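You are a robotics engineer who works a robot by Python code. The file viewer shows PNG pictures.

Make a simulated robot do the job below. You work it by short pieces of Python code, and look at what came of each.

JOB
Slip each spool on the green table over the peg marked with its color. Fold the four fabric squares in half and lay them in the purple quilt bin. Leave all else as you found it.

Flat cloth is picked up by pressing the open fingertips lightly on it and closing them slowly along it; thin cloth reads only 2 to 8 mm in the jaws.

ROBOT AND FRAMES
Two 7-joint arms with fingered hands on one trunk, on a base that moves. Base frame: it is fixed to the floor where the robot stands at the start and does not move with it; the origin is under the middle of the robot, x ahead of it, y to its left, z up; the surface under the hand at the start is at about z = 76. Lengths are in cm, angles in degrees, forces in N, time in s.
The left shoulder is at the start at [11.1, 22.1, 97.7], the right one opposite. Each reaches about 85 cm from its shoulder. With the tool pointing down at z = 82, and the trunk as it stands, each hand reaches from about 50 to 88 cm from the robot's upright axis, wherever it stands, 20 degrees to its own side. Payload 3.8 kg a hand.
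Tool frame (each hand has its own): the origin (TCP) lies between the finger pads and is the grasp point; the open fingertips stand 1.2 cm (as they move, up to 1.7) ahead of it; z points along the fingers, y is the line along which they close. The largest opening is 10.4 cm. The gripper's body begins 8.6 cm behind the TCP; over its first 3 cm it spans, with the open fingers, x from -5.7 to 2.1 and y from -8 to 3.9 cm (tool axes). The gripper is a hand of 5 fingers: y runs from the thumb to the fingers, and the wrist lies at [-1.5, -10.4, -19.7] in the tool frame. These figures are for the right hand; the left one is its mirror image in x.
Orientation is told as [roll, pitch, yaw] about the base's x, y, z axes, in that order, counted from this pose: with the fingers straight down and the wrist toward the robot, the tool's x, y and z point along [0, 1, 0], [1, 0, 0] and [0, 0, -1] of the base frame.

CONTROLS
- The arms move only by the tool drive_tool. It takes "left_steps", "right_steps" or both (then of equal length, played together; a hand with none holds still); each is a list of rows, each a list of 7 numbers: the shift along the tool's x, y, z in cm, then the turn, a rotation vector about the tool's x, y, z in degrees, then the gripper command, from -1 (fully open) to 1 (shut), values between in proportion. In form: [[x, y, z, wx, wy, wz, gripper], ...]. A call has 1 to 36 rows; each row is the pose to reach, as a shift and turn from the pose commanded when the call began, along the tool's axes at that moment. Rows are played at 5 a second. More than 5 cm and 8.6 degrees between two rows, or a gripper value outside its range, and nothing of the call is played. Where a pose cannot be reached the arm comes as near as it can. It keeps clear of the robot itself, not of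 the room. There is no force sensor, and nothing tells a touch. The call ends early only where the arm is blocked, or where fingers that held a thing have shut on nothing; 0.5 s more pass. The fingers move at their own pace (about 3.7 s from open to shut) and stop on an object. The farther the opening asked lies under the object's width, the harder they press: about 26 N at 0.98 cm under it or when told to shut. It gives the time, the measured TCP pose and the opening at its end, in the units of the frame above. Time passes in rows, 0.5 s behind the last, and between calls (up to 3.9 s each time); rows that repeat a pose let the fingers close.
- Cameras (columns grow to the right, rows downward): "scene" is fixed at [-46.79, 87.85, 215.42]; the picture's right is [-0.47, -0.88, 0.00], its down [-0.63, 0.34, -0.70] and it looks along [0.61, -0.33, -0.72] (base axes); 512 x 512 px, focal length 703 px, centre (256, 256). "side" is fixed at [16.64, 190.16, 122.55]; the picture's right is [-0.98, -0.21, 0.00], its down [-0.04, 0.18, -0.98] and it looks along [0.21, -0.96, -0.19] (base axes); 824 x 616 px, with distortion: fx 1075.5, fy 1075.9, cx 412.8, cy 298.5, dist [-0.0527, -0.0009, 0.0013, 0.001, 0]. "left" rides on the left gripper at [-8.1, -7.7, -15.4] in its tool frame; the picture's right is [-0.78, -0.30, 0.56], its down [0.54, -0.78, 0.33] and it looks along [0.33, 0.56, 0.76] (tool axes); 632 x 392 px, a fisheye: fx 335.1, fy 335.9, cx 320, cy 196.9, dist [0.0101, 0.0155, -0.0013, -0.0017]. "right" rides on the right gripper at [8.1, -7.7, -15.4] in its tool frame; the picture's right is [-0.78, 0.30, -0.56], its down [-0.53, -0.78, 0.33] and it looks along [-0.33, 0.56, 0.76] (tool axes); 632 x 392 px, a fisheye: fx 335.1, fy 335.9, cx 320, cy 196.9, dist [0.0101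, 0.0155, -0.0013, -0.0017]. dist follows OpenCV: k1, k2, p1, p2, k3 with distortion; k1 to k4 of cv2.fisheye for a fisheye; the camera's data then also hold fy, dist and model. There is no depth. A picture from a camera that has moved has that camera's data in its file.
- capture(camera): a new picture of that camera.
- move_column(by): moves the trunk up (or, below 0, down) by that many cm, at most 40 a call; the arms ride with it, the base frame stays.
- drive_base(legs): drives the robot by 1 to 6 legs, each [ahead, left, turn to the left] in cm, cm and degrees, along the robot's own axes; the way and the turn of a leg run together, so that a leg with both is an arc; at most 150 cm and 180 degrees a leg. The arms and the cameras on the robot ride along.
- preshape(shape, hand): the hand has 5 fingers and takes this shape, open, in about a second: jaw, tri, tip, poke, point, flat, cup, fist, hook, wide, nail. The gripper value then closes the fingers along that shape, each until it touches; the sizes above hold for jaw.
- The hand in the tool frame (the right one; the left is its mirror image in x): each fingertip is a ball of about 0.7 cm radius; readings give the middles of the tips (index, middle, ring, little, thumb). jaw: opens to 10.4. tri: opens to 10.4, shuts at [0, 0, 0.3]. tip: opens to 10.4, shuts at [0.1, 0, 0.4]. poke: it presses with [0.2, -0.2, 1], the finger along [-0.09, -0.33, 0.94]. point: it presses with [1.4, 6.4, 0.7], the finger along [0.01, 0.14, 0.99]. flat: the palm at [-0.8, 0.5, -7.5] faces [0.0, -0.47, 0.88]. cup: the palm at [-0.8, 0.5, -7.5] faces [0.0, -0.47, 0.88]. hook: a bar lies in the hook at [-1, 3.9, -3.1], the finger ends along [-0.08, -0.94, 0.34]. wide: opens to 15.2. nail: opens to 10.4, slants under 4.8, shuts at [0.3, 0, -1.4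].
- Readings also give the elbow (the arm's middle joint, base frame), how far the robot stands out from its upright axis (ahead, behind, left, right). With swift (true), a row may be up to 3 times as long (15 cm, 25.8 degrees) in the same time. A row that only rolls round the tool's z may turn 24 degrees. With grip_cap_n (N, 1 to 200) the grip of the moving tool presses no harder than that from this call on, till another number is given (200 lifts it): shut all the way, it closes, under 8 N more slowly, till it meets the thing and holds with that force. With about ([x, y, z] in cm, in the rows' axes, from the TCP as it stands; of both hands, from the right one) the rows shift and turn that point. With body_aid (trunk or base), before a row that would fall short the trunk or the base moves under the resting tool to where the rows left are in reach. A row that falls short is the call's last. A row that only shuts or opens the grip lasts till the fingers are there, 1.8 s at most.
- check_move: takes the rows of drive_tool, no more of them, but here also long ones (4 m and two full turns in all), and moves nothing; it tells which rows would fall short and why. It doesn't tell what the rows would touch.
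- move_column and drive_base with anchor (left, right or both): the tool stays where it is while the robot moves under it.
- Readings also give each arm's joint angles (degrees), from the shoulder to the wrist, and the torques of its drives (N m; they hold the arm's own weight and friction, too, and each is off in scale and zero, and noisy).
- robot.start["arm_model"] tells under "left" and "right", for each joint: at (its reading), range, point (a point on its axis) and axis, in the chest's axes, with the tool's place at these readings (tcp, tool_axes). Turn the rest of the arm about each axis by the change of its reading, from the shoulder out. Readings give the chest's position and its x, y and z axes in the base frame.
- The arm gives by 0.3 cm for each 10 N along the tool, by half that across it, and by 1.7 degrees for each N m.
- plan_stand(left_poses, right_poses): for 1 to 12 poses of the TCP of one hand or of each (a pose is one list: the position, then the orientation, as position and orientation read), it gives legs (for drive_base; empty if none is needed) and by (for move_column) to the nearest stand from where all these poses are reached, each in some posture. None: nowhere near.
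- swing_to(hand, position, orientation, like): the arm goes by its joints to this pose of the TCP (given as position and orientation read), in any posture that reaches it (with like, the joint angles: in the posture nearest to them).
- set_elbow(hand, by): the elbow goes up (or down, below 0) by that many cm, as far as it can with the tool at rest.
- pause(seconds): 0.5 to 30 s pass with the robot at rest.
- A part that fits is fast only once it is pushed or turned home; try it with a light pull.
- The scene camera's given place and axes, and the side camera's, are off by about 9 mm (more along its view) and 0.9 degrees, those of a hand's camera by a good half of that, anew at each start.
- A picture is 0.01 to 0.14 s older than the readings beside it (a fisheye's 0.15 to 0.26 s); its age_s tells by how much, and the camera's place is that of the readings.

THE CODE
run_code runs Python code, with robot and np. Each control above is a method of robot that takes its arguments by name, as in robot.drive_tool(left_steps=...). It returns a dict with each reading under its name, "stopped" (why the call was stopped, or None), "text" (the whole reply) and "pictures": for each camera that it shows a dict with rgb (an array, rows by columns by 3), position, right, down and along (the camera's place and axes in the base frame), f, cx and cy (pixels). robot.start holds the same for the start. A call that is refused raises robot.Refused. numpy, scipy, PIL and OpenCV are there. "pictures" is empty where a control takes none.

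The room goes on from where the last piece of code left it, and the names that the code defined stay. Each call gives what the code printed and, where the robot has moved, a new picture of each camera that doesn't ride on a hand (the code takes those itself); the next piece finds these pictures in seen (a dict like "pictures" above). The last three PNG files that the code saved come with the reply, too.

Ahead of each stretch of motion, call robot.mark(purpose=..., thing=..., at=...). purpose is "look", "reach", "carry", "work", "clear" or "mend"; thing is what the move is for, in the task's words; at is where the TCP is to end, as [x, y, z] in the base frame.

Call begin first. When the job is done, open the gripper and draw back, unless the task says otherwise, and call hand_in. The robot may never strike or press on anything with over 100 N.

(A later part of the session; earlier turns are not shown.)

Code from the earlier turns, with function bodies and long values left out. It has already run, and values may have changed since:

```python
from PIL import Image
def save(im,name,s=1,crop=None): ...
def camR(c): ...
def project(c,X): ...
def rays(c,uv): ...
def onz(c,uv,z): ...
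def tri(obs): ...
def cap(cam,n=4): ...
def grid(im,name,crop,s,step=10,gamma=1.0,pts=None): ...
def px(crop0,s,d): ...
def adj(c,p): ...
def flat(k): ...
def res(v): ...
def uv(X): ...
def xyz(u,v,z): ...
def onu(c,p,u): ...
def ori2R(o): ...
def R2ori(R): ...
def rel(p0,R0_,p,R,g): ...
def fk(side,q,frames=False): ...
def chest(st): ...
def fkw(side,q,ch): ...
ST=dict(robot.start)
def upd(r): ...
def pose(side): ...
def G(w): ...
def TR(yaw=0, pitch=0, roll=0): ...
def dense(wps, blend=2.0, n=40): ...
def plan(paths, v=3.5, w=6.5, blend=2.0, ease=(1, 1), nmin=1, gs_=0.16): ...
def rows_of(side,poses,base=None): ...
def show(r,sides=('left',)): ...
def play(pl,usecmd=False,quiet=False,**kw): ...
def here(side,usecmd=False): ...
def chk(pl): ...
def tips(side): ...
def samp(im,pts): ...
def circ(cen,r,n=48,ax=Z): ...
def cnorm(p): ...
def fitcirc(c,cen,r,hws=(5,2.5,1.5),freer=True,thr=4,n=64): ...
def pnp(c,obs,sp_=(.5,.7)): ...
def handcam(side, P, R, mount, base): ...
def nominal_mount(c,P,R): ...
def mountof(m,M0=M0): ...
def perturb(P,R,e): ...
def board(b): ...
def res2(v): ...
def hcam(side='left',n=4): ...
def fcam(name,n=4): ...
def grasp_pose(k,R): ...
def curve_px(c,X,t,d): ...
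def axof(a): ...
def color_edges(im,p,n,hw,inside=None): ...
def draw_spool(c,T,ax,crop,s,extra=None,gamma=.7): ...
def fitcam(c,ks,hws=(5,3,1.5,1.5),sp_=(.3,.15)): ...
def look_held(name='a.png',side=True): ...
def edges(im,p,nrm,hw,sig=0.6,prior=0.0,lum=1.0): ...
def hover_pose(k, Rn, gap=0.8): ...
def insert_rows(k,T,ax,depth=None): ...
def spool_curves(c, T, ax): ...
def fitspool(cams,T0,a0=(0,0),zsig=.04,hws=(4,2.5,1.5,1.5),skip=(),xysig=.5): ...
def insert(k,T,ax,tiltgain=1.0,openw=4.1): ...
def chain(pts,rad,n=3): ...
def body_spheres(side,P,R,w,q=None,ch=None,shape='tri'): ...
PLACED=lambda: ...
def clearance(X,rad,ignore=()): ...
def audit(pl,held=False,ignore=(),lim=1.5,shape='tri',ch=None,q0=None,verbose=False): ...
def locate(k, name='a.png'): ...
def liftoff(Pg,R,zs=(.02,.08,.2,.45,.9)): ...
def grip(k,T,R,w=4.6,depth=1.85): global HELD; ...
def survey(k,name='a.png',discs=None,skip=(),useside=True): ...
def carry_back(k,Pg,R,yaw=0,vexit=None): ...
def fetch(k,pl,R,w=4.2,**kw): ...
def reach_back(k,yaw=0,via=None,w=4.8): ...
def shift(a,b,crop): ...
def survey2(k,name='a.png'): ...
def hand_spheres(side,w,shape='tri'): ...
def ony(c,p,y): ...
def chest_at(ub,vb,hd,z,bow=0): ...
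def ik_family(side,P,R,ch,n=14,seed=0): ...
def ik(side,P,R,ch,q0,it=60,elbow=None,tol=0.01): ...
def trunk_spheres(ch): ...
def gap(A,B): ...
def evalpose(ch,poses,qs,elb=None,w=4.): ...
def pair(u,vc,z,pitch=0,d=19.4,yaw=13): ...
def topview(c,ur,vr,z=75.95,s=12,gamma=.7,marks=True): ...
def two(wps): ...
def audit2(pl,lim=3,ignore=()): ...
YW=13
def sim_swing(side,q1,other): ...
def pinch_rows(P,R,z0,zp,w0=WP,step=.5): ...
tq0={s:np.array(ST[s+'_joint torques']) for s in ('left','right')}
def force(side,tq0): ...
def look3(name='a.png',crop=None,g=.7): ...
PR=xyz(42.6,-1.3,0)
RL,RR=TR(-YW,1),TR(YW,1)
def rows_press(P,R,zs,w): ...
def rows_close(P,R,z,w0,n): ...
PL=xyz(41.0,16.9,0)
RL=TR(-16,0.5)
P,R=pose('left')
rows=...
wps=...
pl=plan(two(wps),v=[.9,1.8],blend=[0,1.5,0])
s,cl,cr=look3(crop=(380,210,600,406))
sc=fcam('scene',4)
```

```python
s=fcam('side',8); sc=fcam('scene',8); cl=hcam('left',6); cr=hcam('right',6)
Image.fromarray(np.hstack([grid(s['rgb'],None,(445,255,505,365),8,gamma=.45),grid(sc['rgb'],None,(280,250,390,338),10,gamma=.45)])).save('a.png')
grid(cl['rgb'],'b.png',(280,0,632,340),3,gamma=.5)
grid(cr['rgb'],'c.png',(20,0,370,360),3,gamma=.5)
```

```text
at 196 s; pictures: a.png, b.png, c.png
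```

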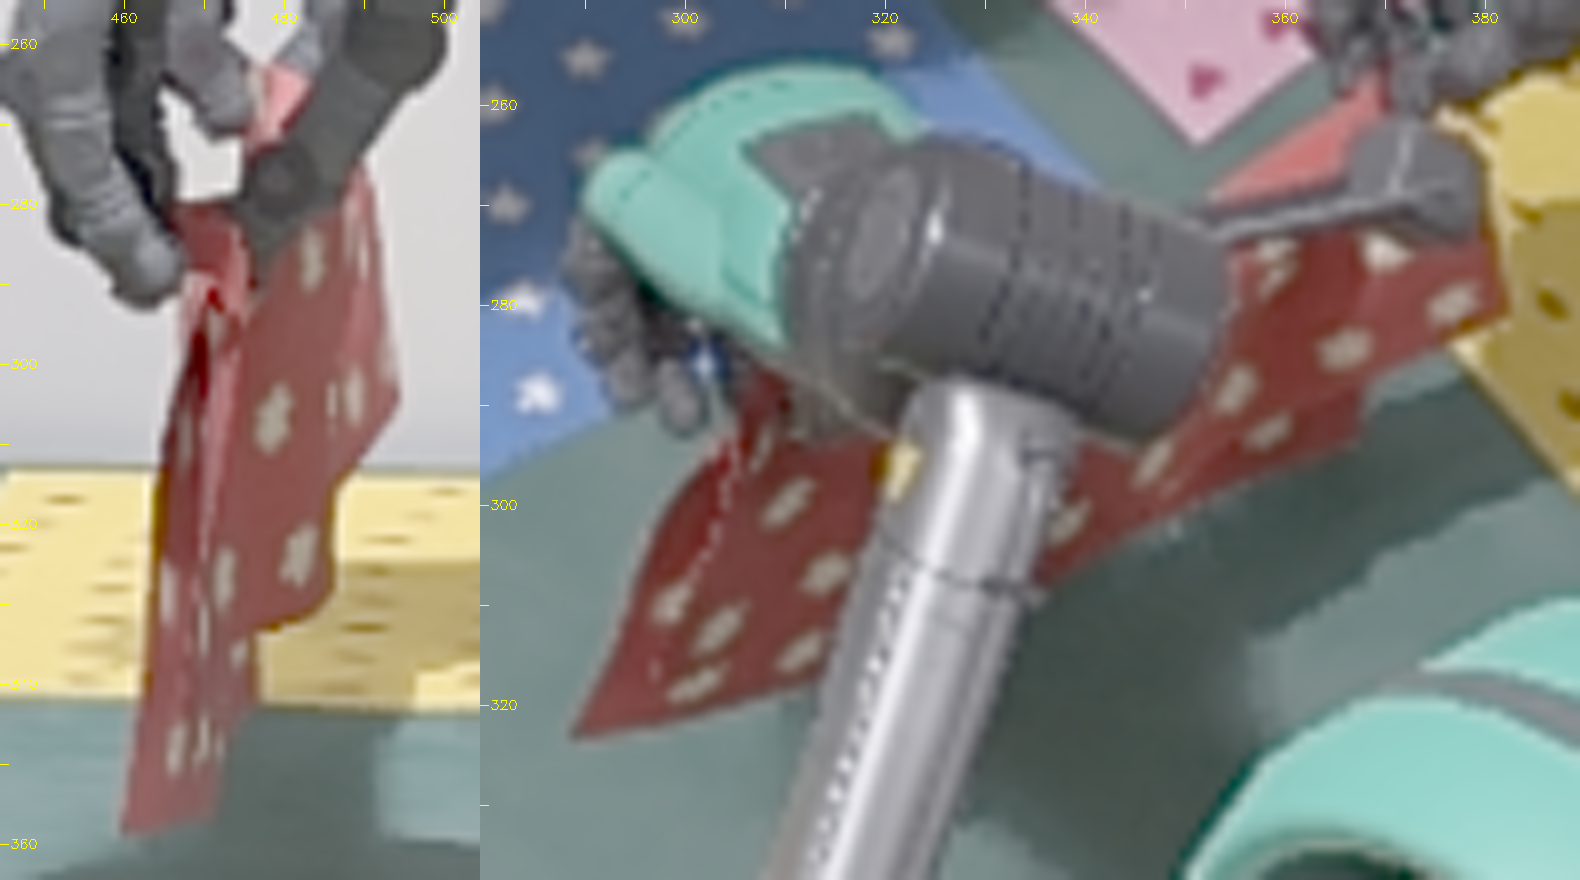

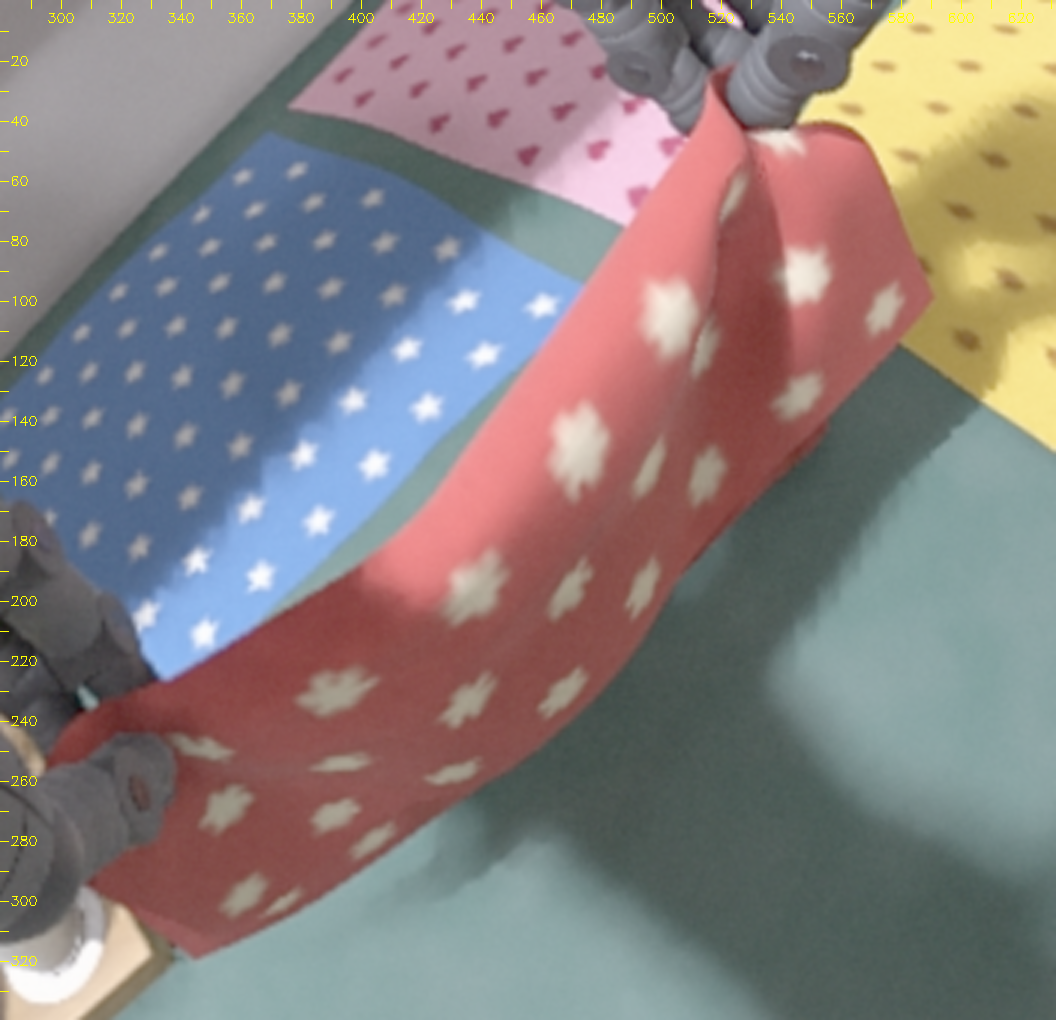

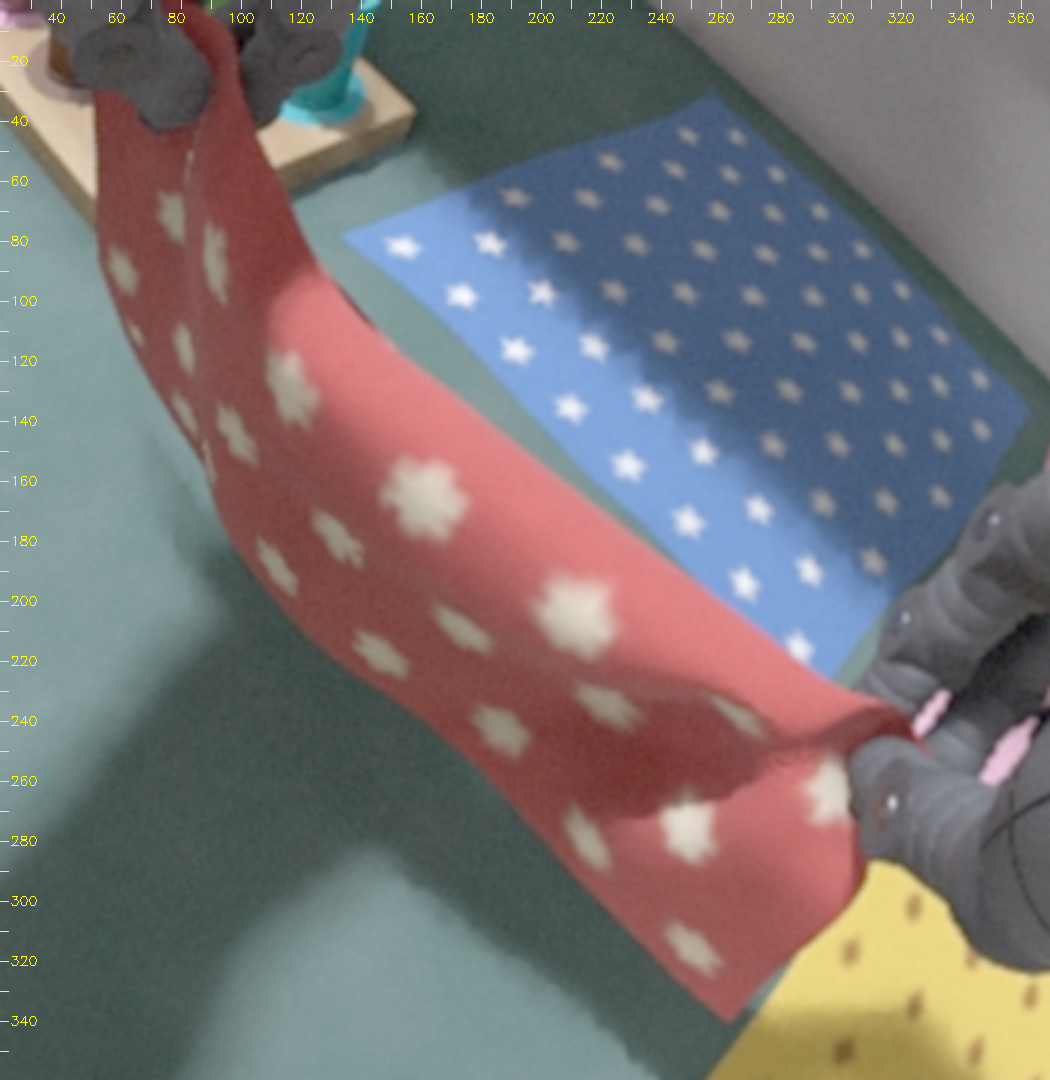

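```python
_hs=hand_spheres
def body_spheres(side,P,R,w,q=None,ch=None,shape=None):
    S=_hs(side,w,'jaw'); X=S[:,:3]@R.T+P; rad=S[:,3]
    if q is not None:
        pts=fkw(side,q,ch)[2]; A=np.array(chain([pts[2],pts[3]],[4.5,3],4)[:-1]+[np.r_[pts[3],6.]]+chain([pts[4],pts[5]],[3,2.6],6))
        X=np.vstack([X,A[:,:3]]); rad=np.r_[rad,A[:,3]]
    return X,rad
def pw(u,vc,z,pitch,d,g=1.,yl=-15,yr=13,du=0):
    return ((xyz(u+du/2,vc+d/2,z),TR(yl,pitch),g),(xyz(u-du/2,vc-d/2,z),TR(yr,pitch),g))
D=18.8; VC=14.8
wps=[(here('left'),here('right')),pw(53,11,103,22,D),pw(55.5,VC,116,29,D),pw(57,VC,122.5,30,D),pw(64.5,VC,122.5,27,D),pw(68.5,VC,120,25,D)]
pl=plan(two(wps),v=[3,3,2.6,2.2,1.6],blend=[0,5,3,3,2,0],ease=(1,1)); audit2(pl,lim=5); print(chk(pl))
lay=[pw(68.5,VC,120,25,D),pw(74,VC,115.2,22,D),pw(78.7,VC,111.0,20,D)]
pl2=plan(two(lay),v=1.3); full={s:pl[s]+pl2[s] for s in pl}; audit2(full,lim=3); print(chk(full))
```

```text
19 rows; ik err 0.0 {'l:shelf': (3.8, 5), 'l:binF': (4.0, 7), 'l:binfloor': (4.8, 6), 'r:shelf': (3.9, 5), 'r:binF': (4.0, 7), 'r:binfloor': (4.8, 5), 'arms': (3.4, 0)}
   left q min [ 26.  17. -33.  90.  13. -97.  12.] max [ 74.  27. -16. 134.  31. -85.  31.] elbow end [ 34.  41. 108.]
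   right q min [  13.   -4.  -20.   86.    5. -102.    8.] max [ 72.  12. -14. 136.   8. -88.  13.] elbow end [ 34.  -8. 107.]
every row is in reach
31 rows; ik err 0.0 {'l:shelf': (1.0, 30), 'l:binfloor': (0.7, 30), 'r:shelf': (1.0, 30), 'r:binfloor': (0.7, 30)}
   left q min [ 26.  11. -33.  58.  13. -97.   2.] max [ 79.  27. -16. 134.  31. -66.  31.] elbow end [ 35.  37. 110.]
   right q min [  13.   -6.  -20.   52.    5. -102.    4.] max [ 79.  12. -14. 136.  10. -67.  13.] elbow end [ 35.  -8. 110.]
every row is in reach
at 196 s; pictures: scene, side
```

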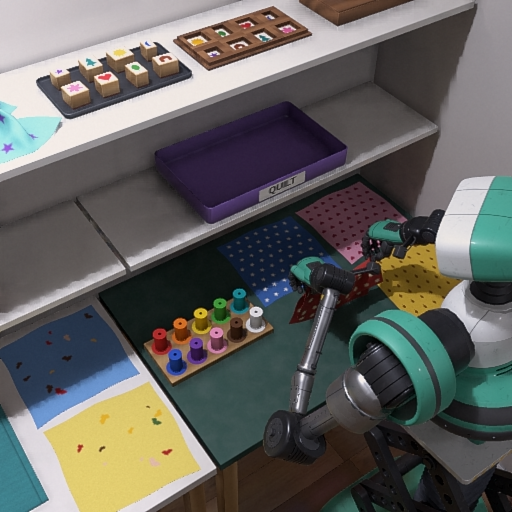

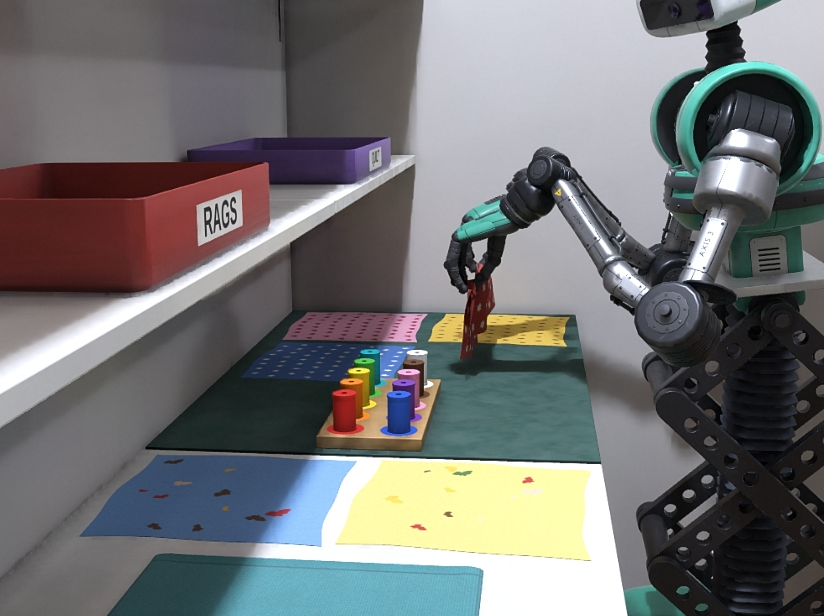

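```python
for i,(a,b) in enumerate(zip(full['left'],full['right'])):
    print(i,uv(a[0]).round(1),uv(b[0]).round(1),np.round(R2ori(a[1]),0),a[2])
audit2(full,4)
print(chk(full))
s,cl,cr=look3('a.png')
sc=fcam('scene',3); grid(sc['rgb'],'b.png',(0,0,512,512),2,gamma=.8,step=0)
grid(s['rgb'],'c.png',(0,0,824,616),1,gamma=.8,step=0)
```

```text
0 [46.7 17.6 92.3] [46.7 -1.1 92.3] [  0. -10. -10.] 1.0
1 [48.2 18.2 94.8] [48.2 -0.4 94.8] [  0. -12. -10.] 1.0
2 [49.7 18.9 97.3] [49.7  0.2 97.3] [  0. -15. -10.] 1.0
3 [51.1 19.6 99.8] [51.1  0.8 99.8] [  0. -18.  -9.] 1.0
4 [ 52.3  20.3 102.4] [ 52.3   1.5 102.4] [  0. -21.  -9.] 1.0
5 [ 53.3  21.  105.2] [ 53.3   2.2 105.2] [  0. -23.  -9.] 1.0
6 [ 54.   21.9 108. ] [ 54.    3.1 108. ] [  0. -25.  -9.] 1.0
7 [ 54.5  22.7 110.8] [ 54.5   3.9 110.8] [  0. -26.  -9.] 1.0
8 [ 55.   23.5 113.6] [ 55.    4.7 113.6] [  0. -28.  -9.] 1.0
9 [ 55.6  24.  116.4] [ 55.6   5.2 116.4] [  0. -29.  -9.] 1.0
10 [ 56.2  24.2 118.9] [ 56.2   5.4 118.9] [ -0. -29.  -9.] 1.0
11 [ 57.1  24.2 121.3] [ 57.1   5.4 121.3] [ -0. -30.  -9.] 1.0
12 [ 59.1  24.2 122.4] [ 59.1   5.4 122.4] [ -0. -29.  -9.] 1.0
13 [ 61.2  24.2 122.5] [ 61.2   5.4 122.5] [ -0. -28.  -9.] 1.0
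14 [ 63.4  24.2 122.4] [ 63.4   5.4 122.4] [ -0. -27.  -9.] 1.0
15 [ 65.2  24.2 122. ] [ 65.2   5.4 122. ] [  0. -27.  -9.] 1.0
16 [ 66.6  24.2 121.2] [ 66.6   5.4 121.2] [ -0. -26.  -9.] 1.0
17 [ 68.   24.2 120.3] [ 68.    5.4 120.3] [ -0. -25.  -9.] 1.0
18 [ 68.5  24.2 120. ] [ 68.5   5.4 120. ] [ -0. -25.  -9.] 1.0
19 [ 69.   24.2 119.6] [ 69.    5.4 119.6] [  0. -25.  -9.] 1.0
20 [ 69.9  24.2 118.8] [ 69.9   5.4 118.8] [  0. -24.  -9.] 1.0
21 [ 70.9  24.2 117.9] [ 70.9   5.4 117.9] [  0. -24.  -9.] 1.0
22 [ 71.8  24.2 117.1] [ 71.8   5.4 117.1] [  0. -23.  -9.] 1.0
23 [ 72.7  24.2 116.3] [ 72.7   5.4 116.3] [ -0. -23.  -9.] 1.0
24 [ 73.7  24.2 115.5] [ 73.7   5.4 115.5] [  0. -22.  -9.] 1.0
25 [ 74.6  24.2 114.7] [ 74.6   5.4 114.7] [  0. -22.  -9.] 1.0
26 [ 75.5  24.2 113.8] [ 75.5   5.4 113.8] [ -0. -21.  -9.] 1.0
27 [ 76.5  24.2 113. ] [ 76.5   5.4 113. ] [  0. -21.  -9.] 1.0
28 [ 77.4  24.2 112.2] [ 77.4   5.4 112.2] [  0. -21.  -9.] 1.0
29 [ 78.3  24.2 111.3] [ 78.3   5.4 111.3] [  0. -20.  -9.] 1.0
30 [ 78.7  24.2 111. ] [ 78.7   5.4 111. ] [  0. -20.  -9.] 1.0
31 rows; ik err 0.0 {'l:shelf': (1.0, 30), 'l:binB': (3.8, 30), 'l:binfloor': (0.7, 30), 'r:shelf': (1.0, 30), 'r:binB': (3.8, 30), 'r:binfloor': (0.7, 30), 'arms': (3.4, 0)}
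   left q min [ 26.  11. -33.  58.  13. -97.   2.] max [ 79.  27. -16. 134.  31. -66.  31.] elbow end [ 35.  37. 110.]
   right q min [  13.   -6.  -20.   52.    5. -102.    4.] max [ 79.  12. -14. 136.  10. -67.  13.] elbow end [ 35.  -8. 110.]
every row is in reach
at 196 s; pictures: scene, side, a.png, b.png, c.png
```

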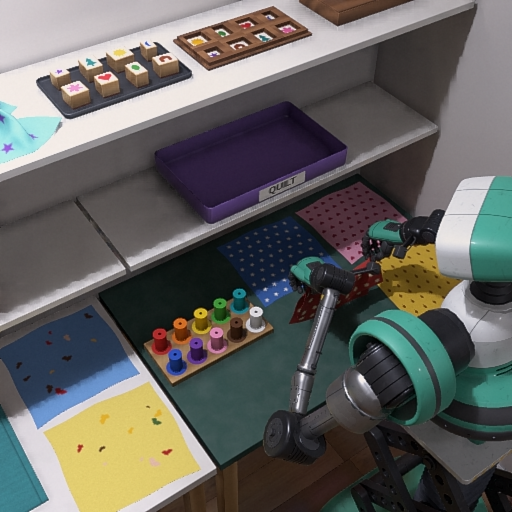

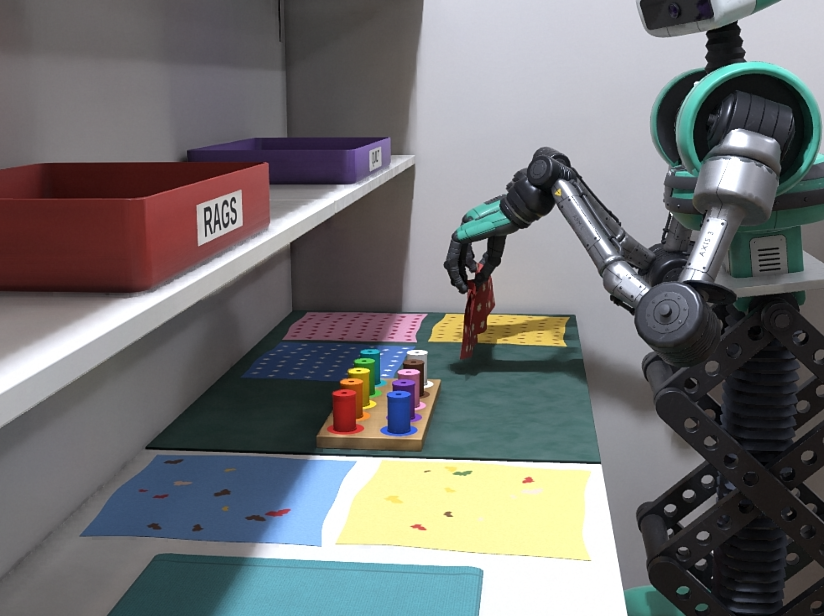

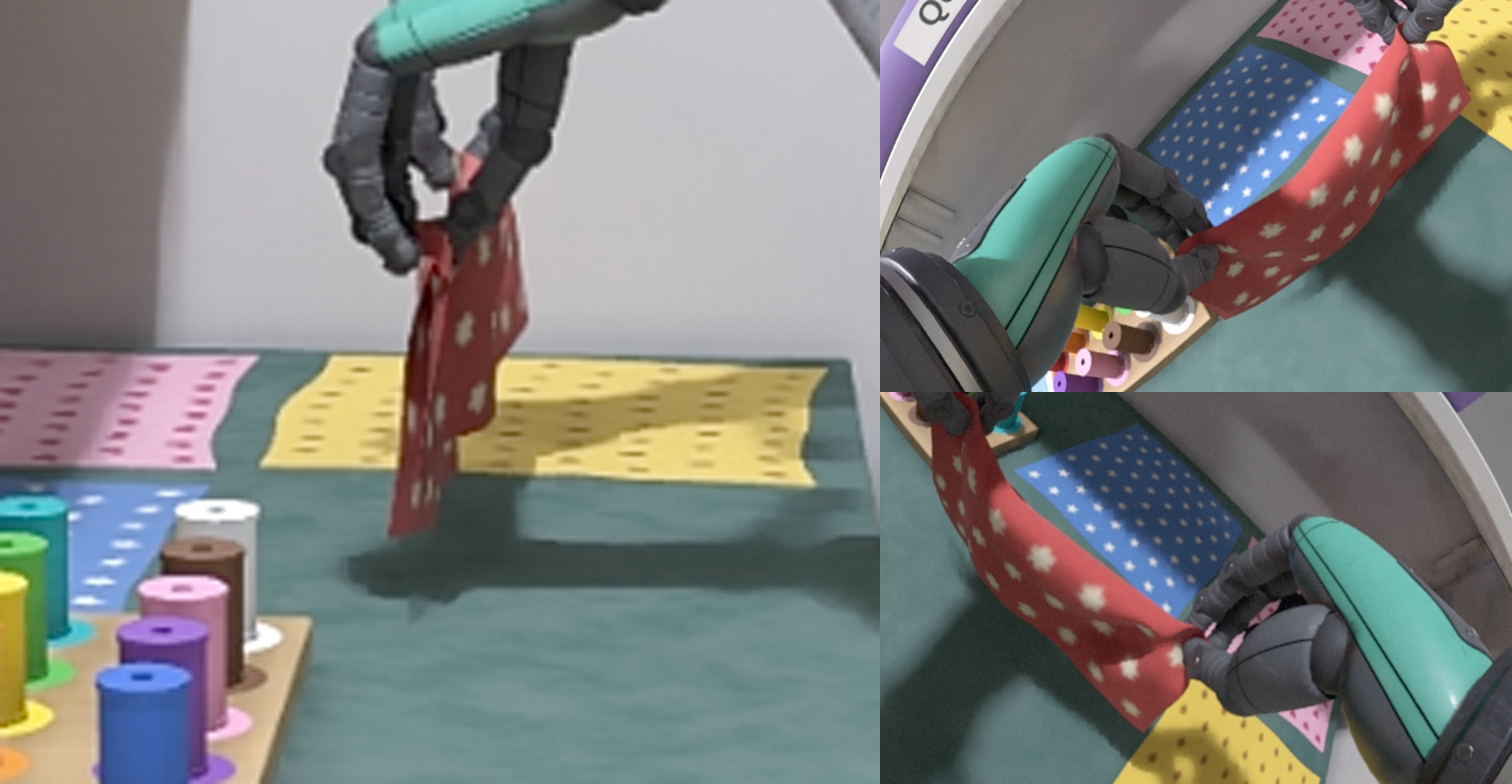

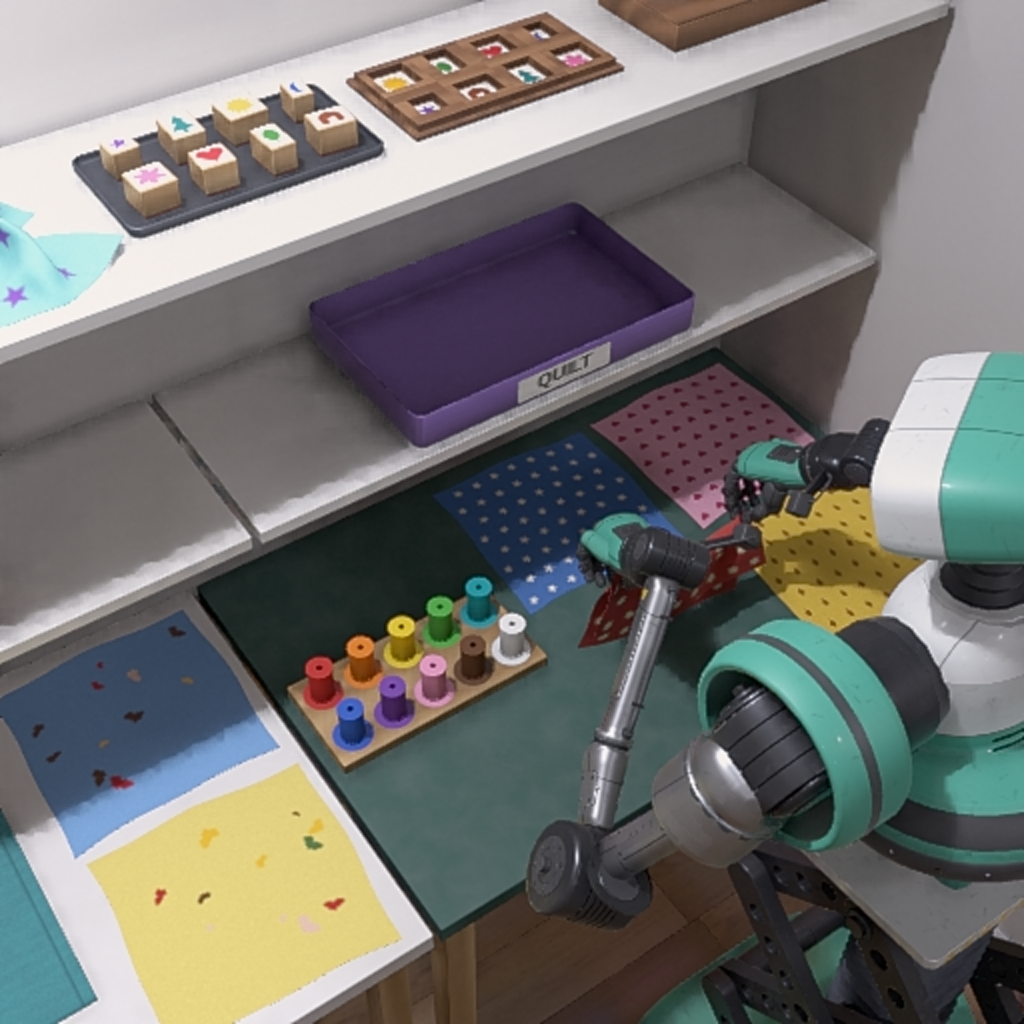

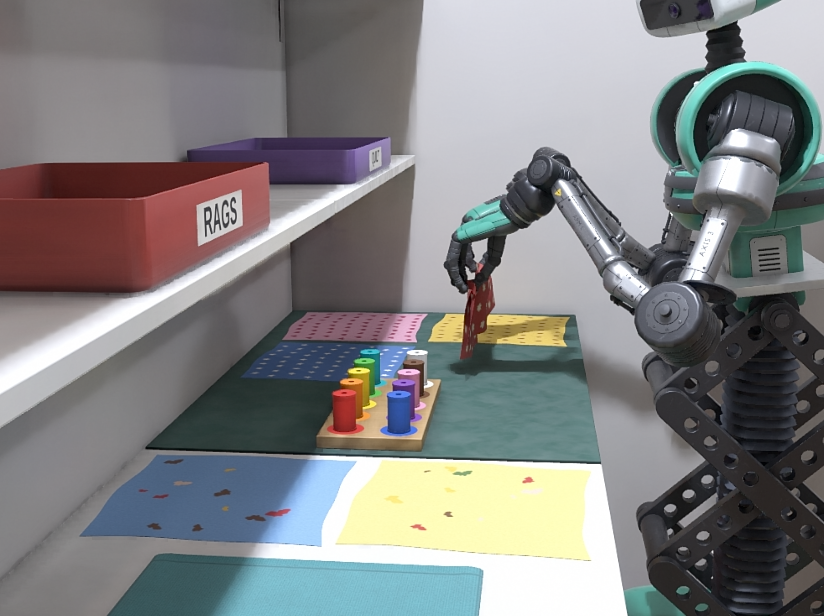

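```python
robot.mark(purpose='carry',thing='red fabric square',at=list(map(float,full['left'][-1][0])))
r=play({k:v[:19] for k,v in full.items()})
s,cl,cr=look3('a.png',crop=(180,60,400,256))
sc=fcam('scene',3); grid(sc['rgb'],'b.png',(140,60,400,290),4,gamma=.8,step=0)
```

```text
t 200.6 stopped: None
  left uvz [ 68.56  24.32 119.86] ori [0.0, -25.2, -8.7] w 0.76 elbow [ 33.8  40.7 107.6] q [73.4, 17.4, -20.7, 90.4, 29.9, -84.6, 12.4]
  right uvz [ 68.37   5.42 120.13] ori [-0.1, -25.5, 19.3] w 0.8 elbow [ 34.7 -15.9 109.8] q [79.0, 12.1, -32.1, 86.9, 26.0, -83.2, 23.3]
at 201 s; pictures: scene, side, a.png, b.png
```

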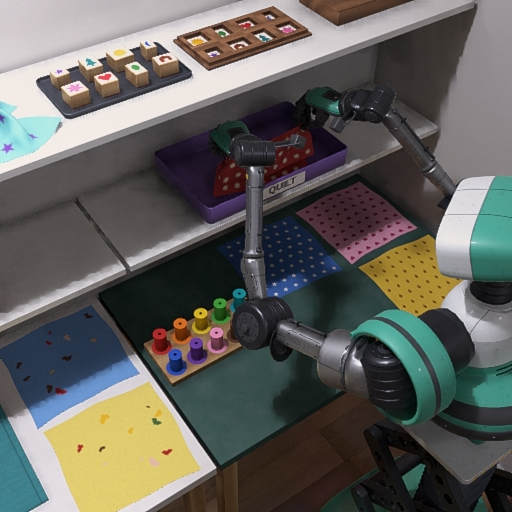

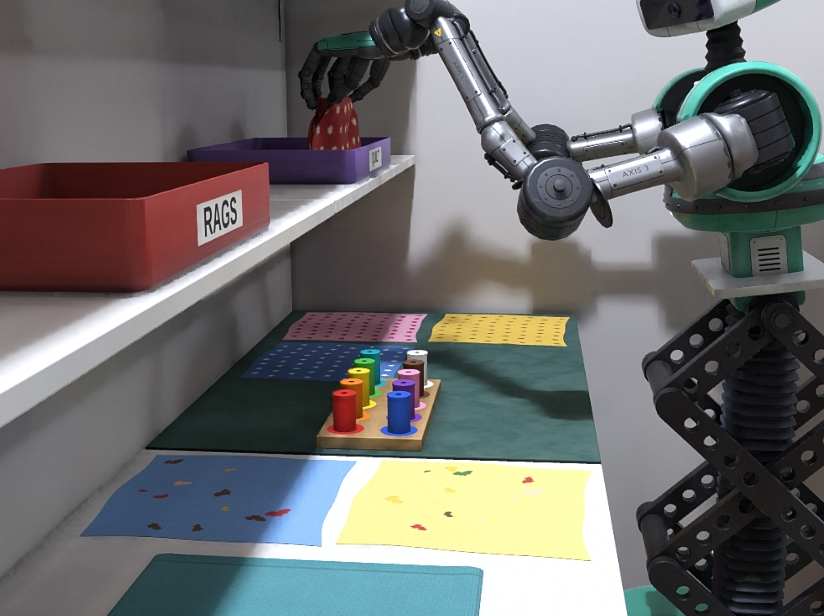

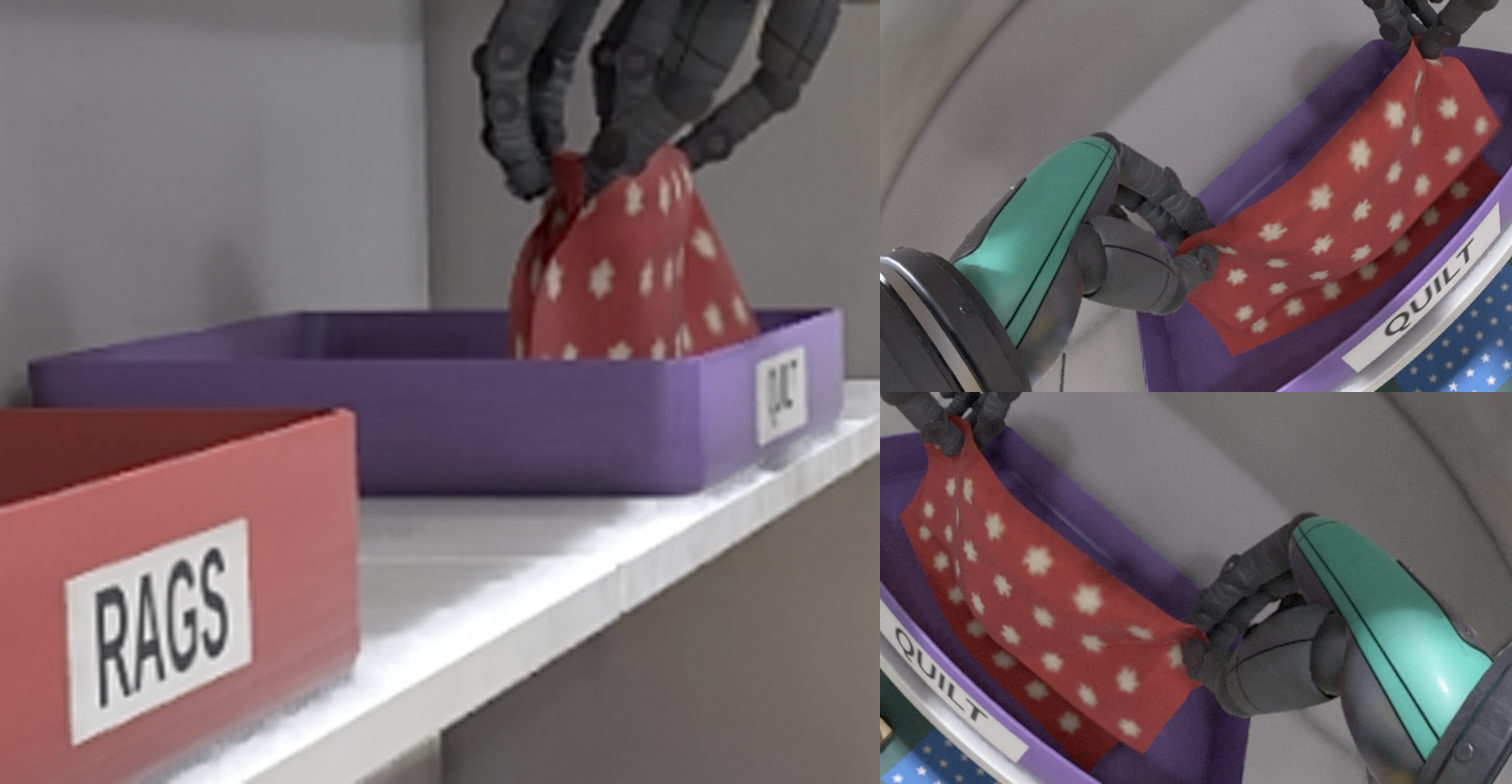

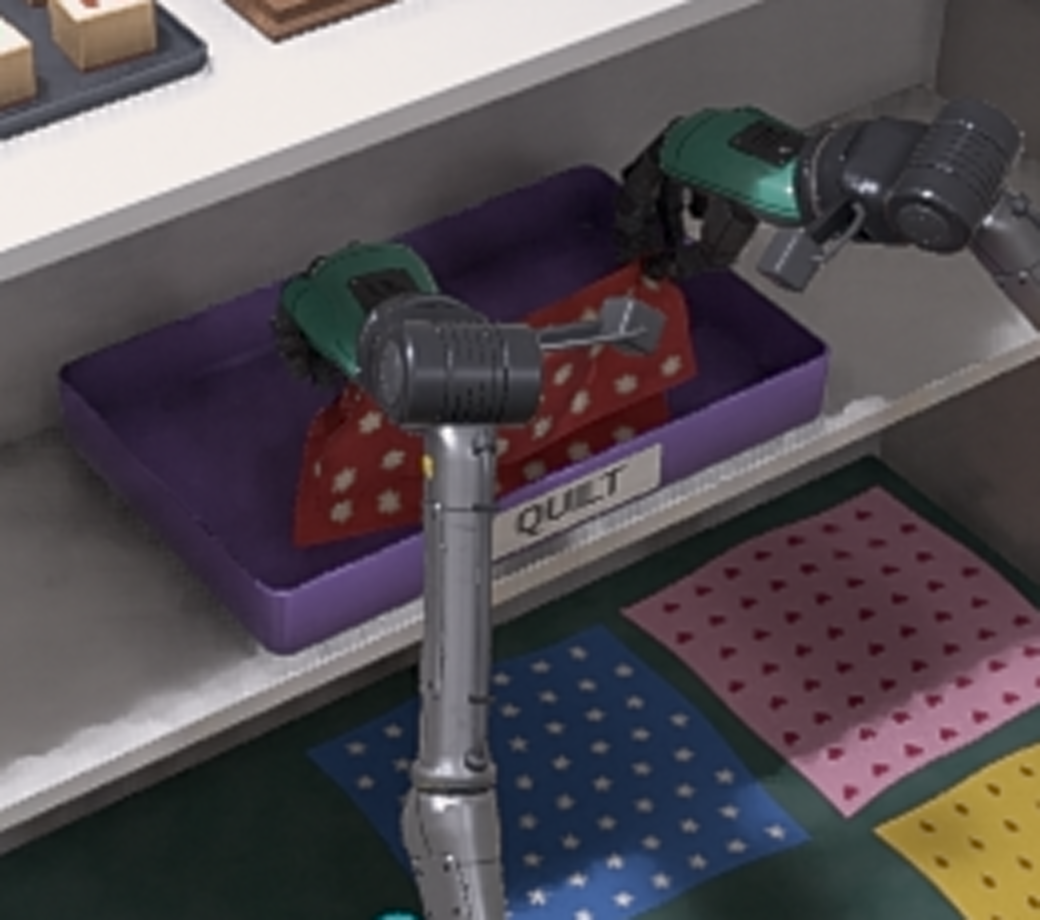

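```python
r=play({k:v[19:] for k,v in full.items()})
s,cl,cr=look3('a.png',crop=(180,60,400,256))
sc=fcam('scene',3); grid(sc['rgb'],'b.png',(140,60,400,290),4,gamma=.8,step=0)
Image.fromarray(np.hstack([topview(c,(58,90),(-6,38),z=109.3,s=14) for c in (cl,cr)])).save('c.png')
```

```text
t 204.8 stopped: None
  left uvz [ 78.65  24.19 111.06] ori [-0.2, -20.0, -8.8] w 0.76 elbow [ 35.3  37.  109.9] q [79.0, 10.5, -24.0, 58.1, 29.6, -66.9, 2.4]
  right uvz [ 78.61   5.44 110.95] ori [-0.2, -20.1, 18.9] w 0.8 elbow [ 35.6 -12.2 112.2] q [84.6, 5.3, -37.6, 52.8, 29.1, -63.1, 15.5]
at 205 s; pictures: scene, side, a.png, b.png, c.png
```

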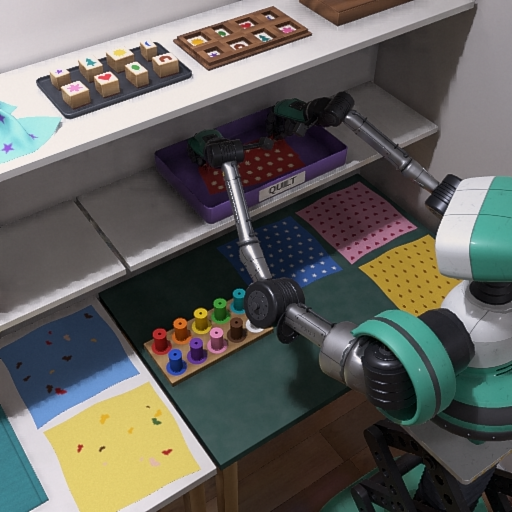

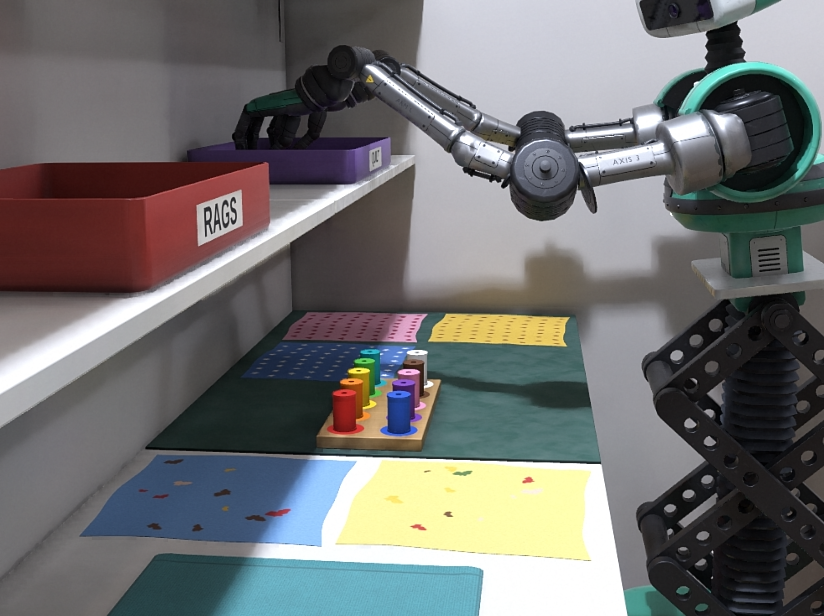

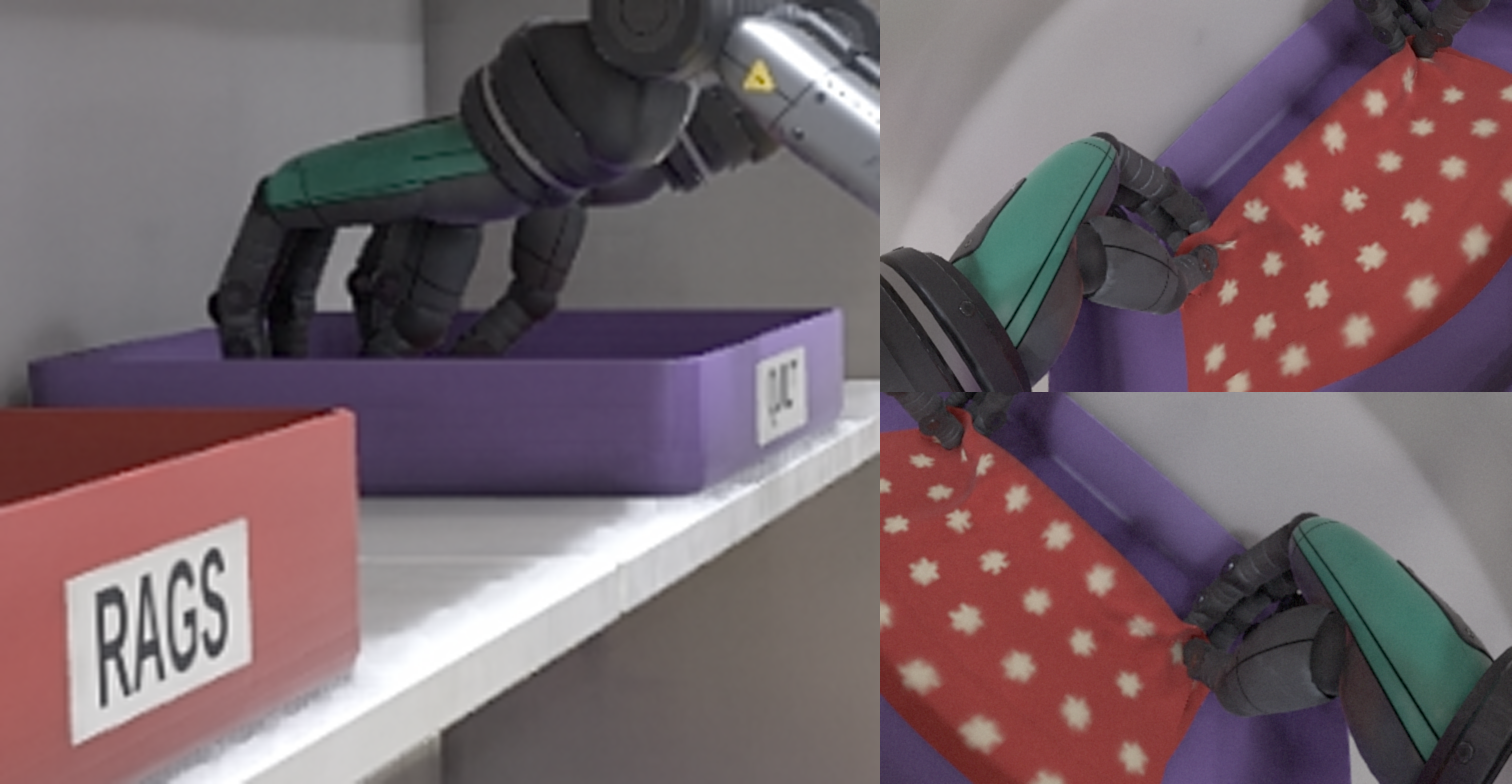

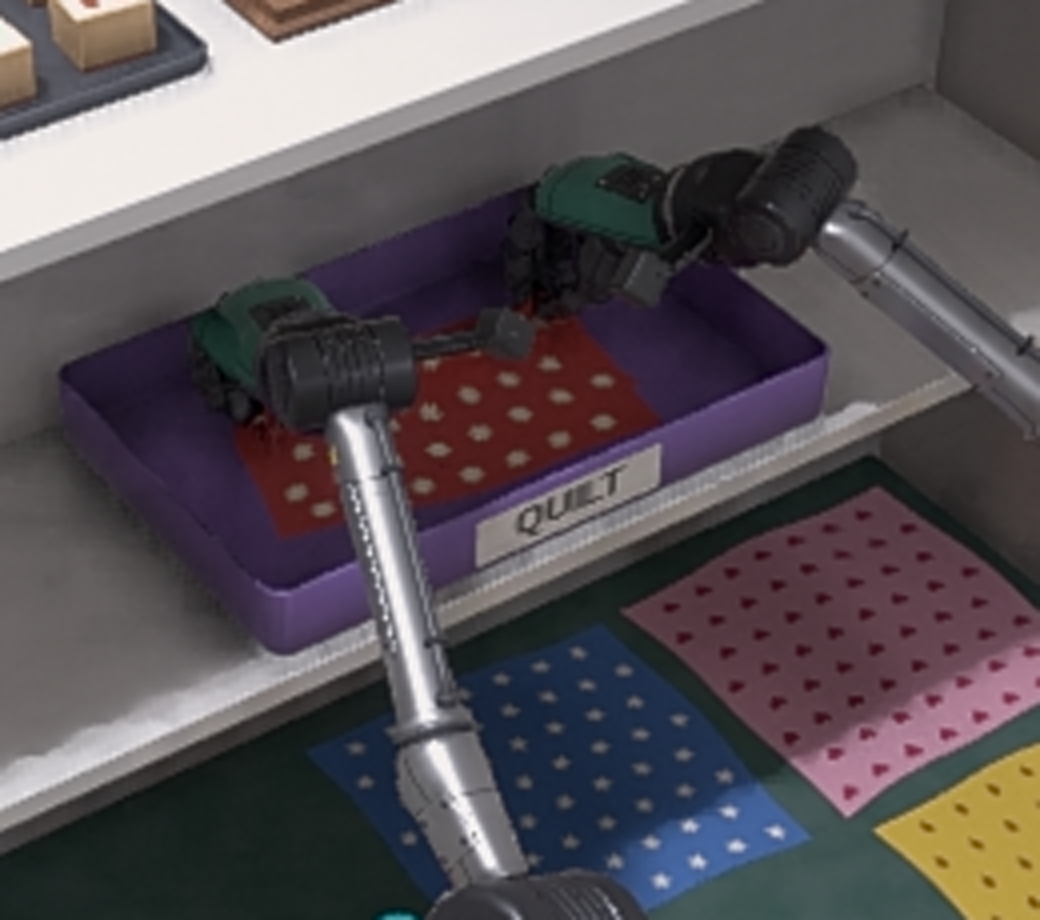

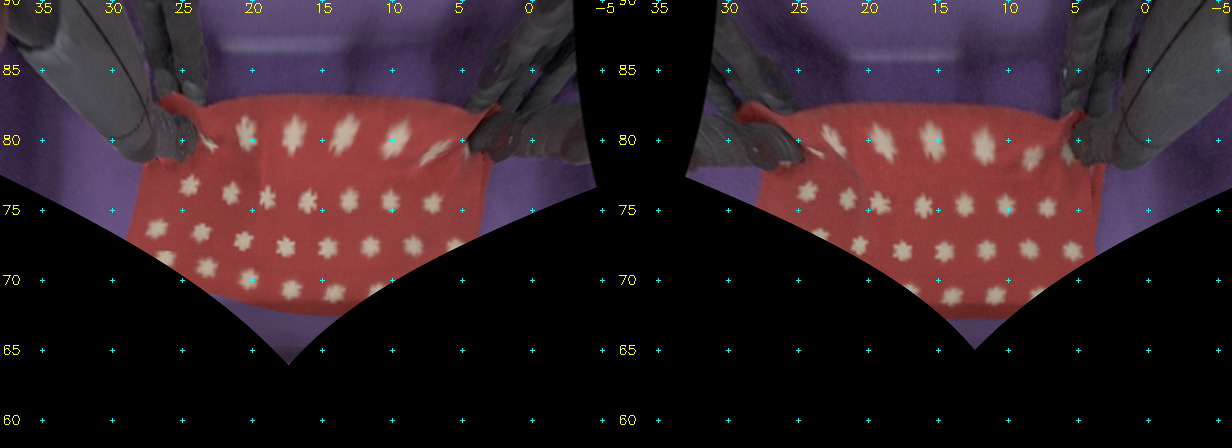

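```python
VC=14.8; D=18.8
w0=(here('left'),here('right'))
wp=[w0,pw(79.0,VC,111.0,20,D,G(1.6)),pw(79.6,VC,111.1,20,D,G(2.4)),pw(80.4,VC,112.0,20,D,G(2.6)),pw(80.4,VC,115.0,20,D,G(2.6)),pw(77,VC,117.5,20,D,G(2.6))]
pl=plan(two(wp),v=[.25,.35,.7,1.6,2.2],blend=.6,ease=(0,1))
audit2(pl,3); print(chk(pl))
for a in pl['left']: print(uv(a[0]).round(1),round(10.4*(1-a[2])/2,1))
```

```text
10 rows; ik err 0.0 {'l:shelf': (0.8, 2), 'l:back': (2.5, 6), 'l:binB': (1.9, 4), 'l:binfloor': (0.5, 2), 'r:shelf': (0.8, 2), 'r:back': (2.6, 5), 'r:binB': (2.0, 4), 'r:binfloor': (0.5, 2)}
   left q min [ 79.   7. -24.  46.  30. -74.  -1.] max [ 88.  10. -23.  59.  31. -64.   3.] elbow end [ 36.  37. 113.]
   right q min [ 85.   1. -38.  38.  29. -70.  10.] max [ 93.   5. -36.  53.  32. -60.  15.] elbow end [ 36. -12. 115.]
every row is in reach
[ 78.9  24.2 111. ] 0.9
[ 79.1  24.2 111. ] 1.7
[ 79.4  24.2 111.1] 2.1
[ 79.8  24.2 111.3] 2.4
[ 80.2  24.2 111.8] 2.6
[ 80.4  24.2 112.9] 2.6
[ 80.4  24.2 114.4] 2.6
[ 79.3  24.2 115.8] 2.6
[ 77.7  24.2 117. ] 2.6
[ 77.   24.2 117.5] 2.6
at 205 s; pictures: scene, side
```

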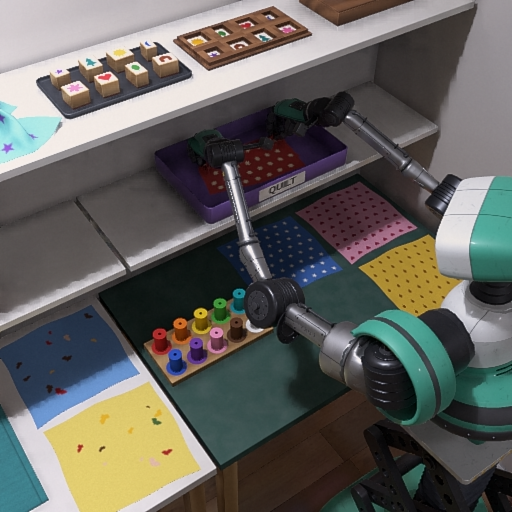

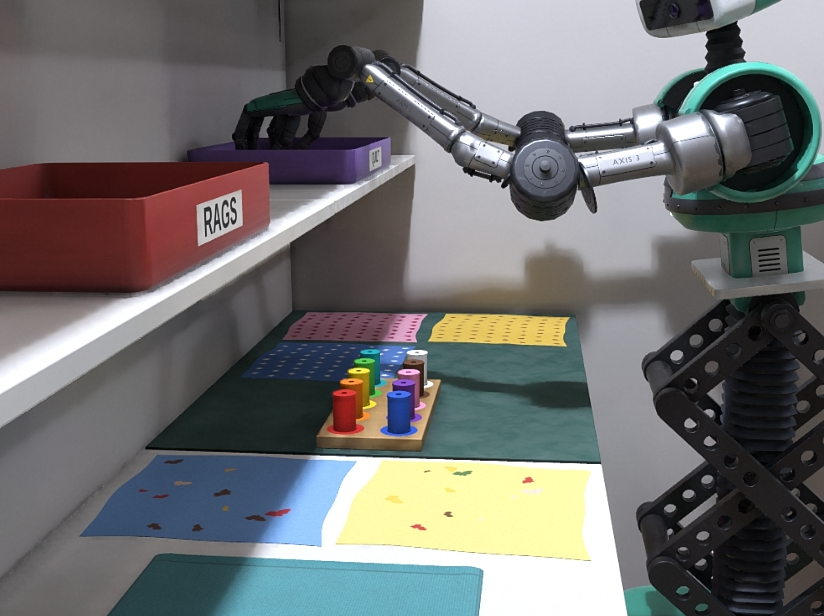

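```python
wp=[w0,pw(79.0,VC,111.0,20,D,G(1.6)),pw(79.6,VC,111.1,20,D,G(2.4)),pw(80.4,VC,112.0,20,D,G(2.6)),pw(80.2,VC,115.5,20,D,G(2.6)),pw(74,VC,118,18,D,G(2.6))]
pl=plan(two(wp),v=[.25,.35,.7,1.6,2.4],blend=.6,ease=(0,1))
robot.mark(purpose='clear',thing='red fabric square',at=list(map(float,pl['left'][-1][0])))
r=play(pl)
s,cl,cr=look3('a.png',crop=(180,60,400,256))
sc=fcam('scene',3); grid(sc['rgb'],'b.png',(140,60,400,290),4,gamma=.8,step=0)
Image.fromarray(np.hstack([topview(c,(58,90),(-6,38),z=109.3,s=16) for c in (cl,cr)])).save('c.png')
```

```text
t 207.5 stopped: None
  left uvz [ 73.99  24.19 117.95] ori [0.2, -18.0, -9.3] w 2.46 elbow [ 35.4  38.6 112.2] q [83.6, 13.8, -25.8, 67.5, 33.1, -79.9, 7.0]
  right uvz [ 74.05   5.35 117.99] ori [0.0, -17.9, 19.2] w 2.52 elbow [ 35.7 -13.2 114.3] q [88.5, 7.1, -35.3, 62.1, 31.1, -77.1, 17.2]
at 207 s; pictures: scene, side, a.png, b.png, c.png
```

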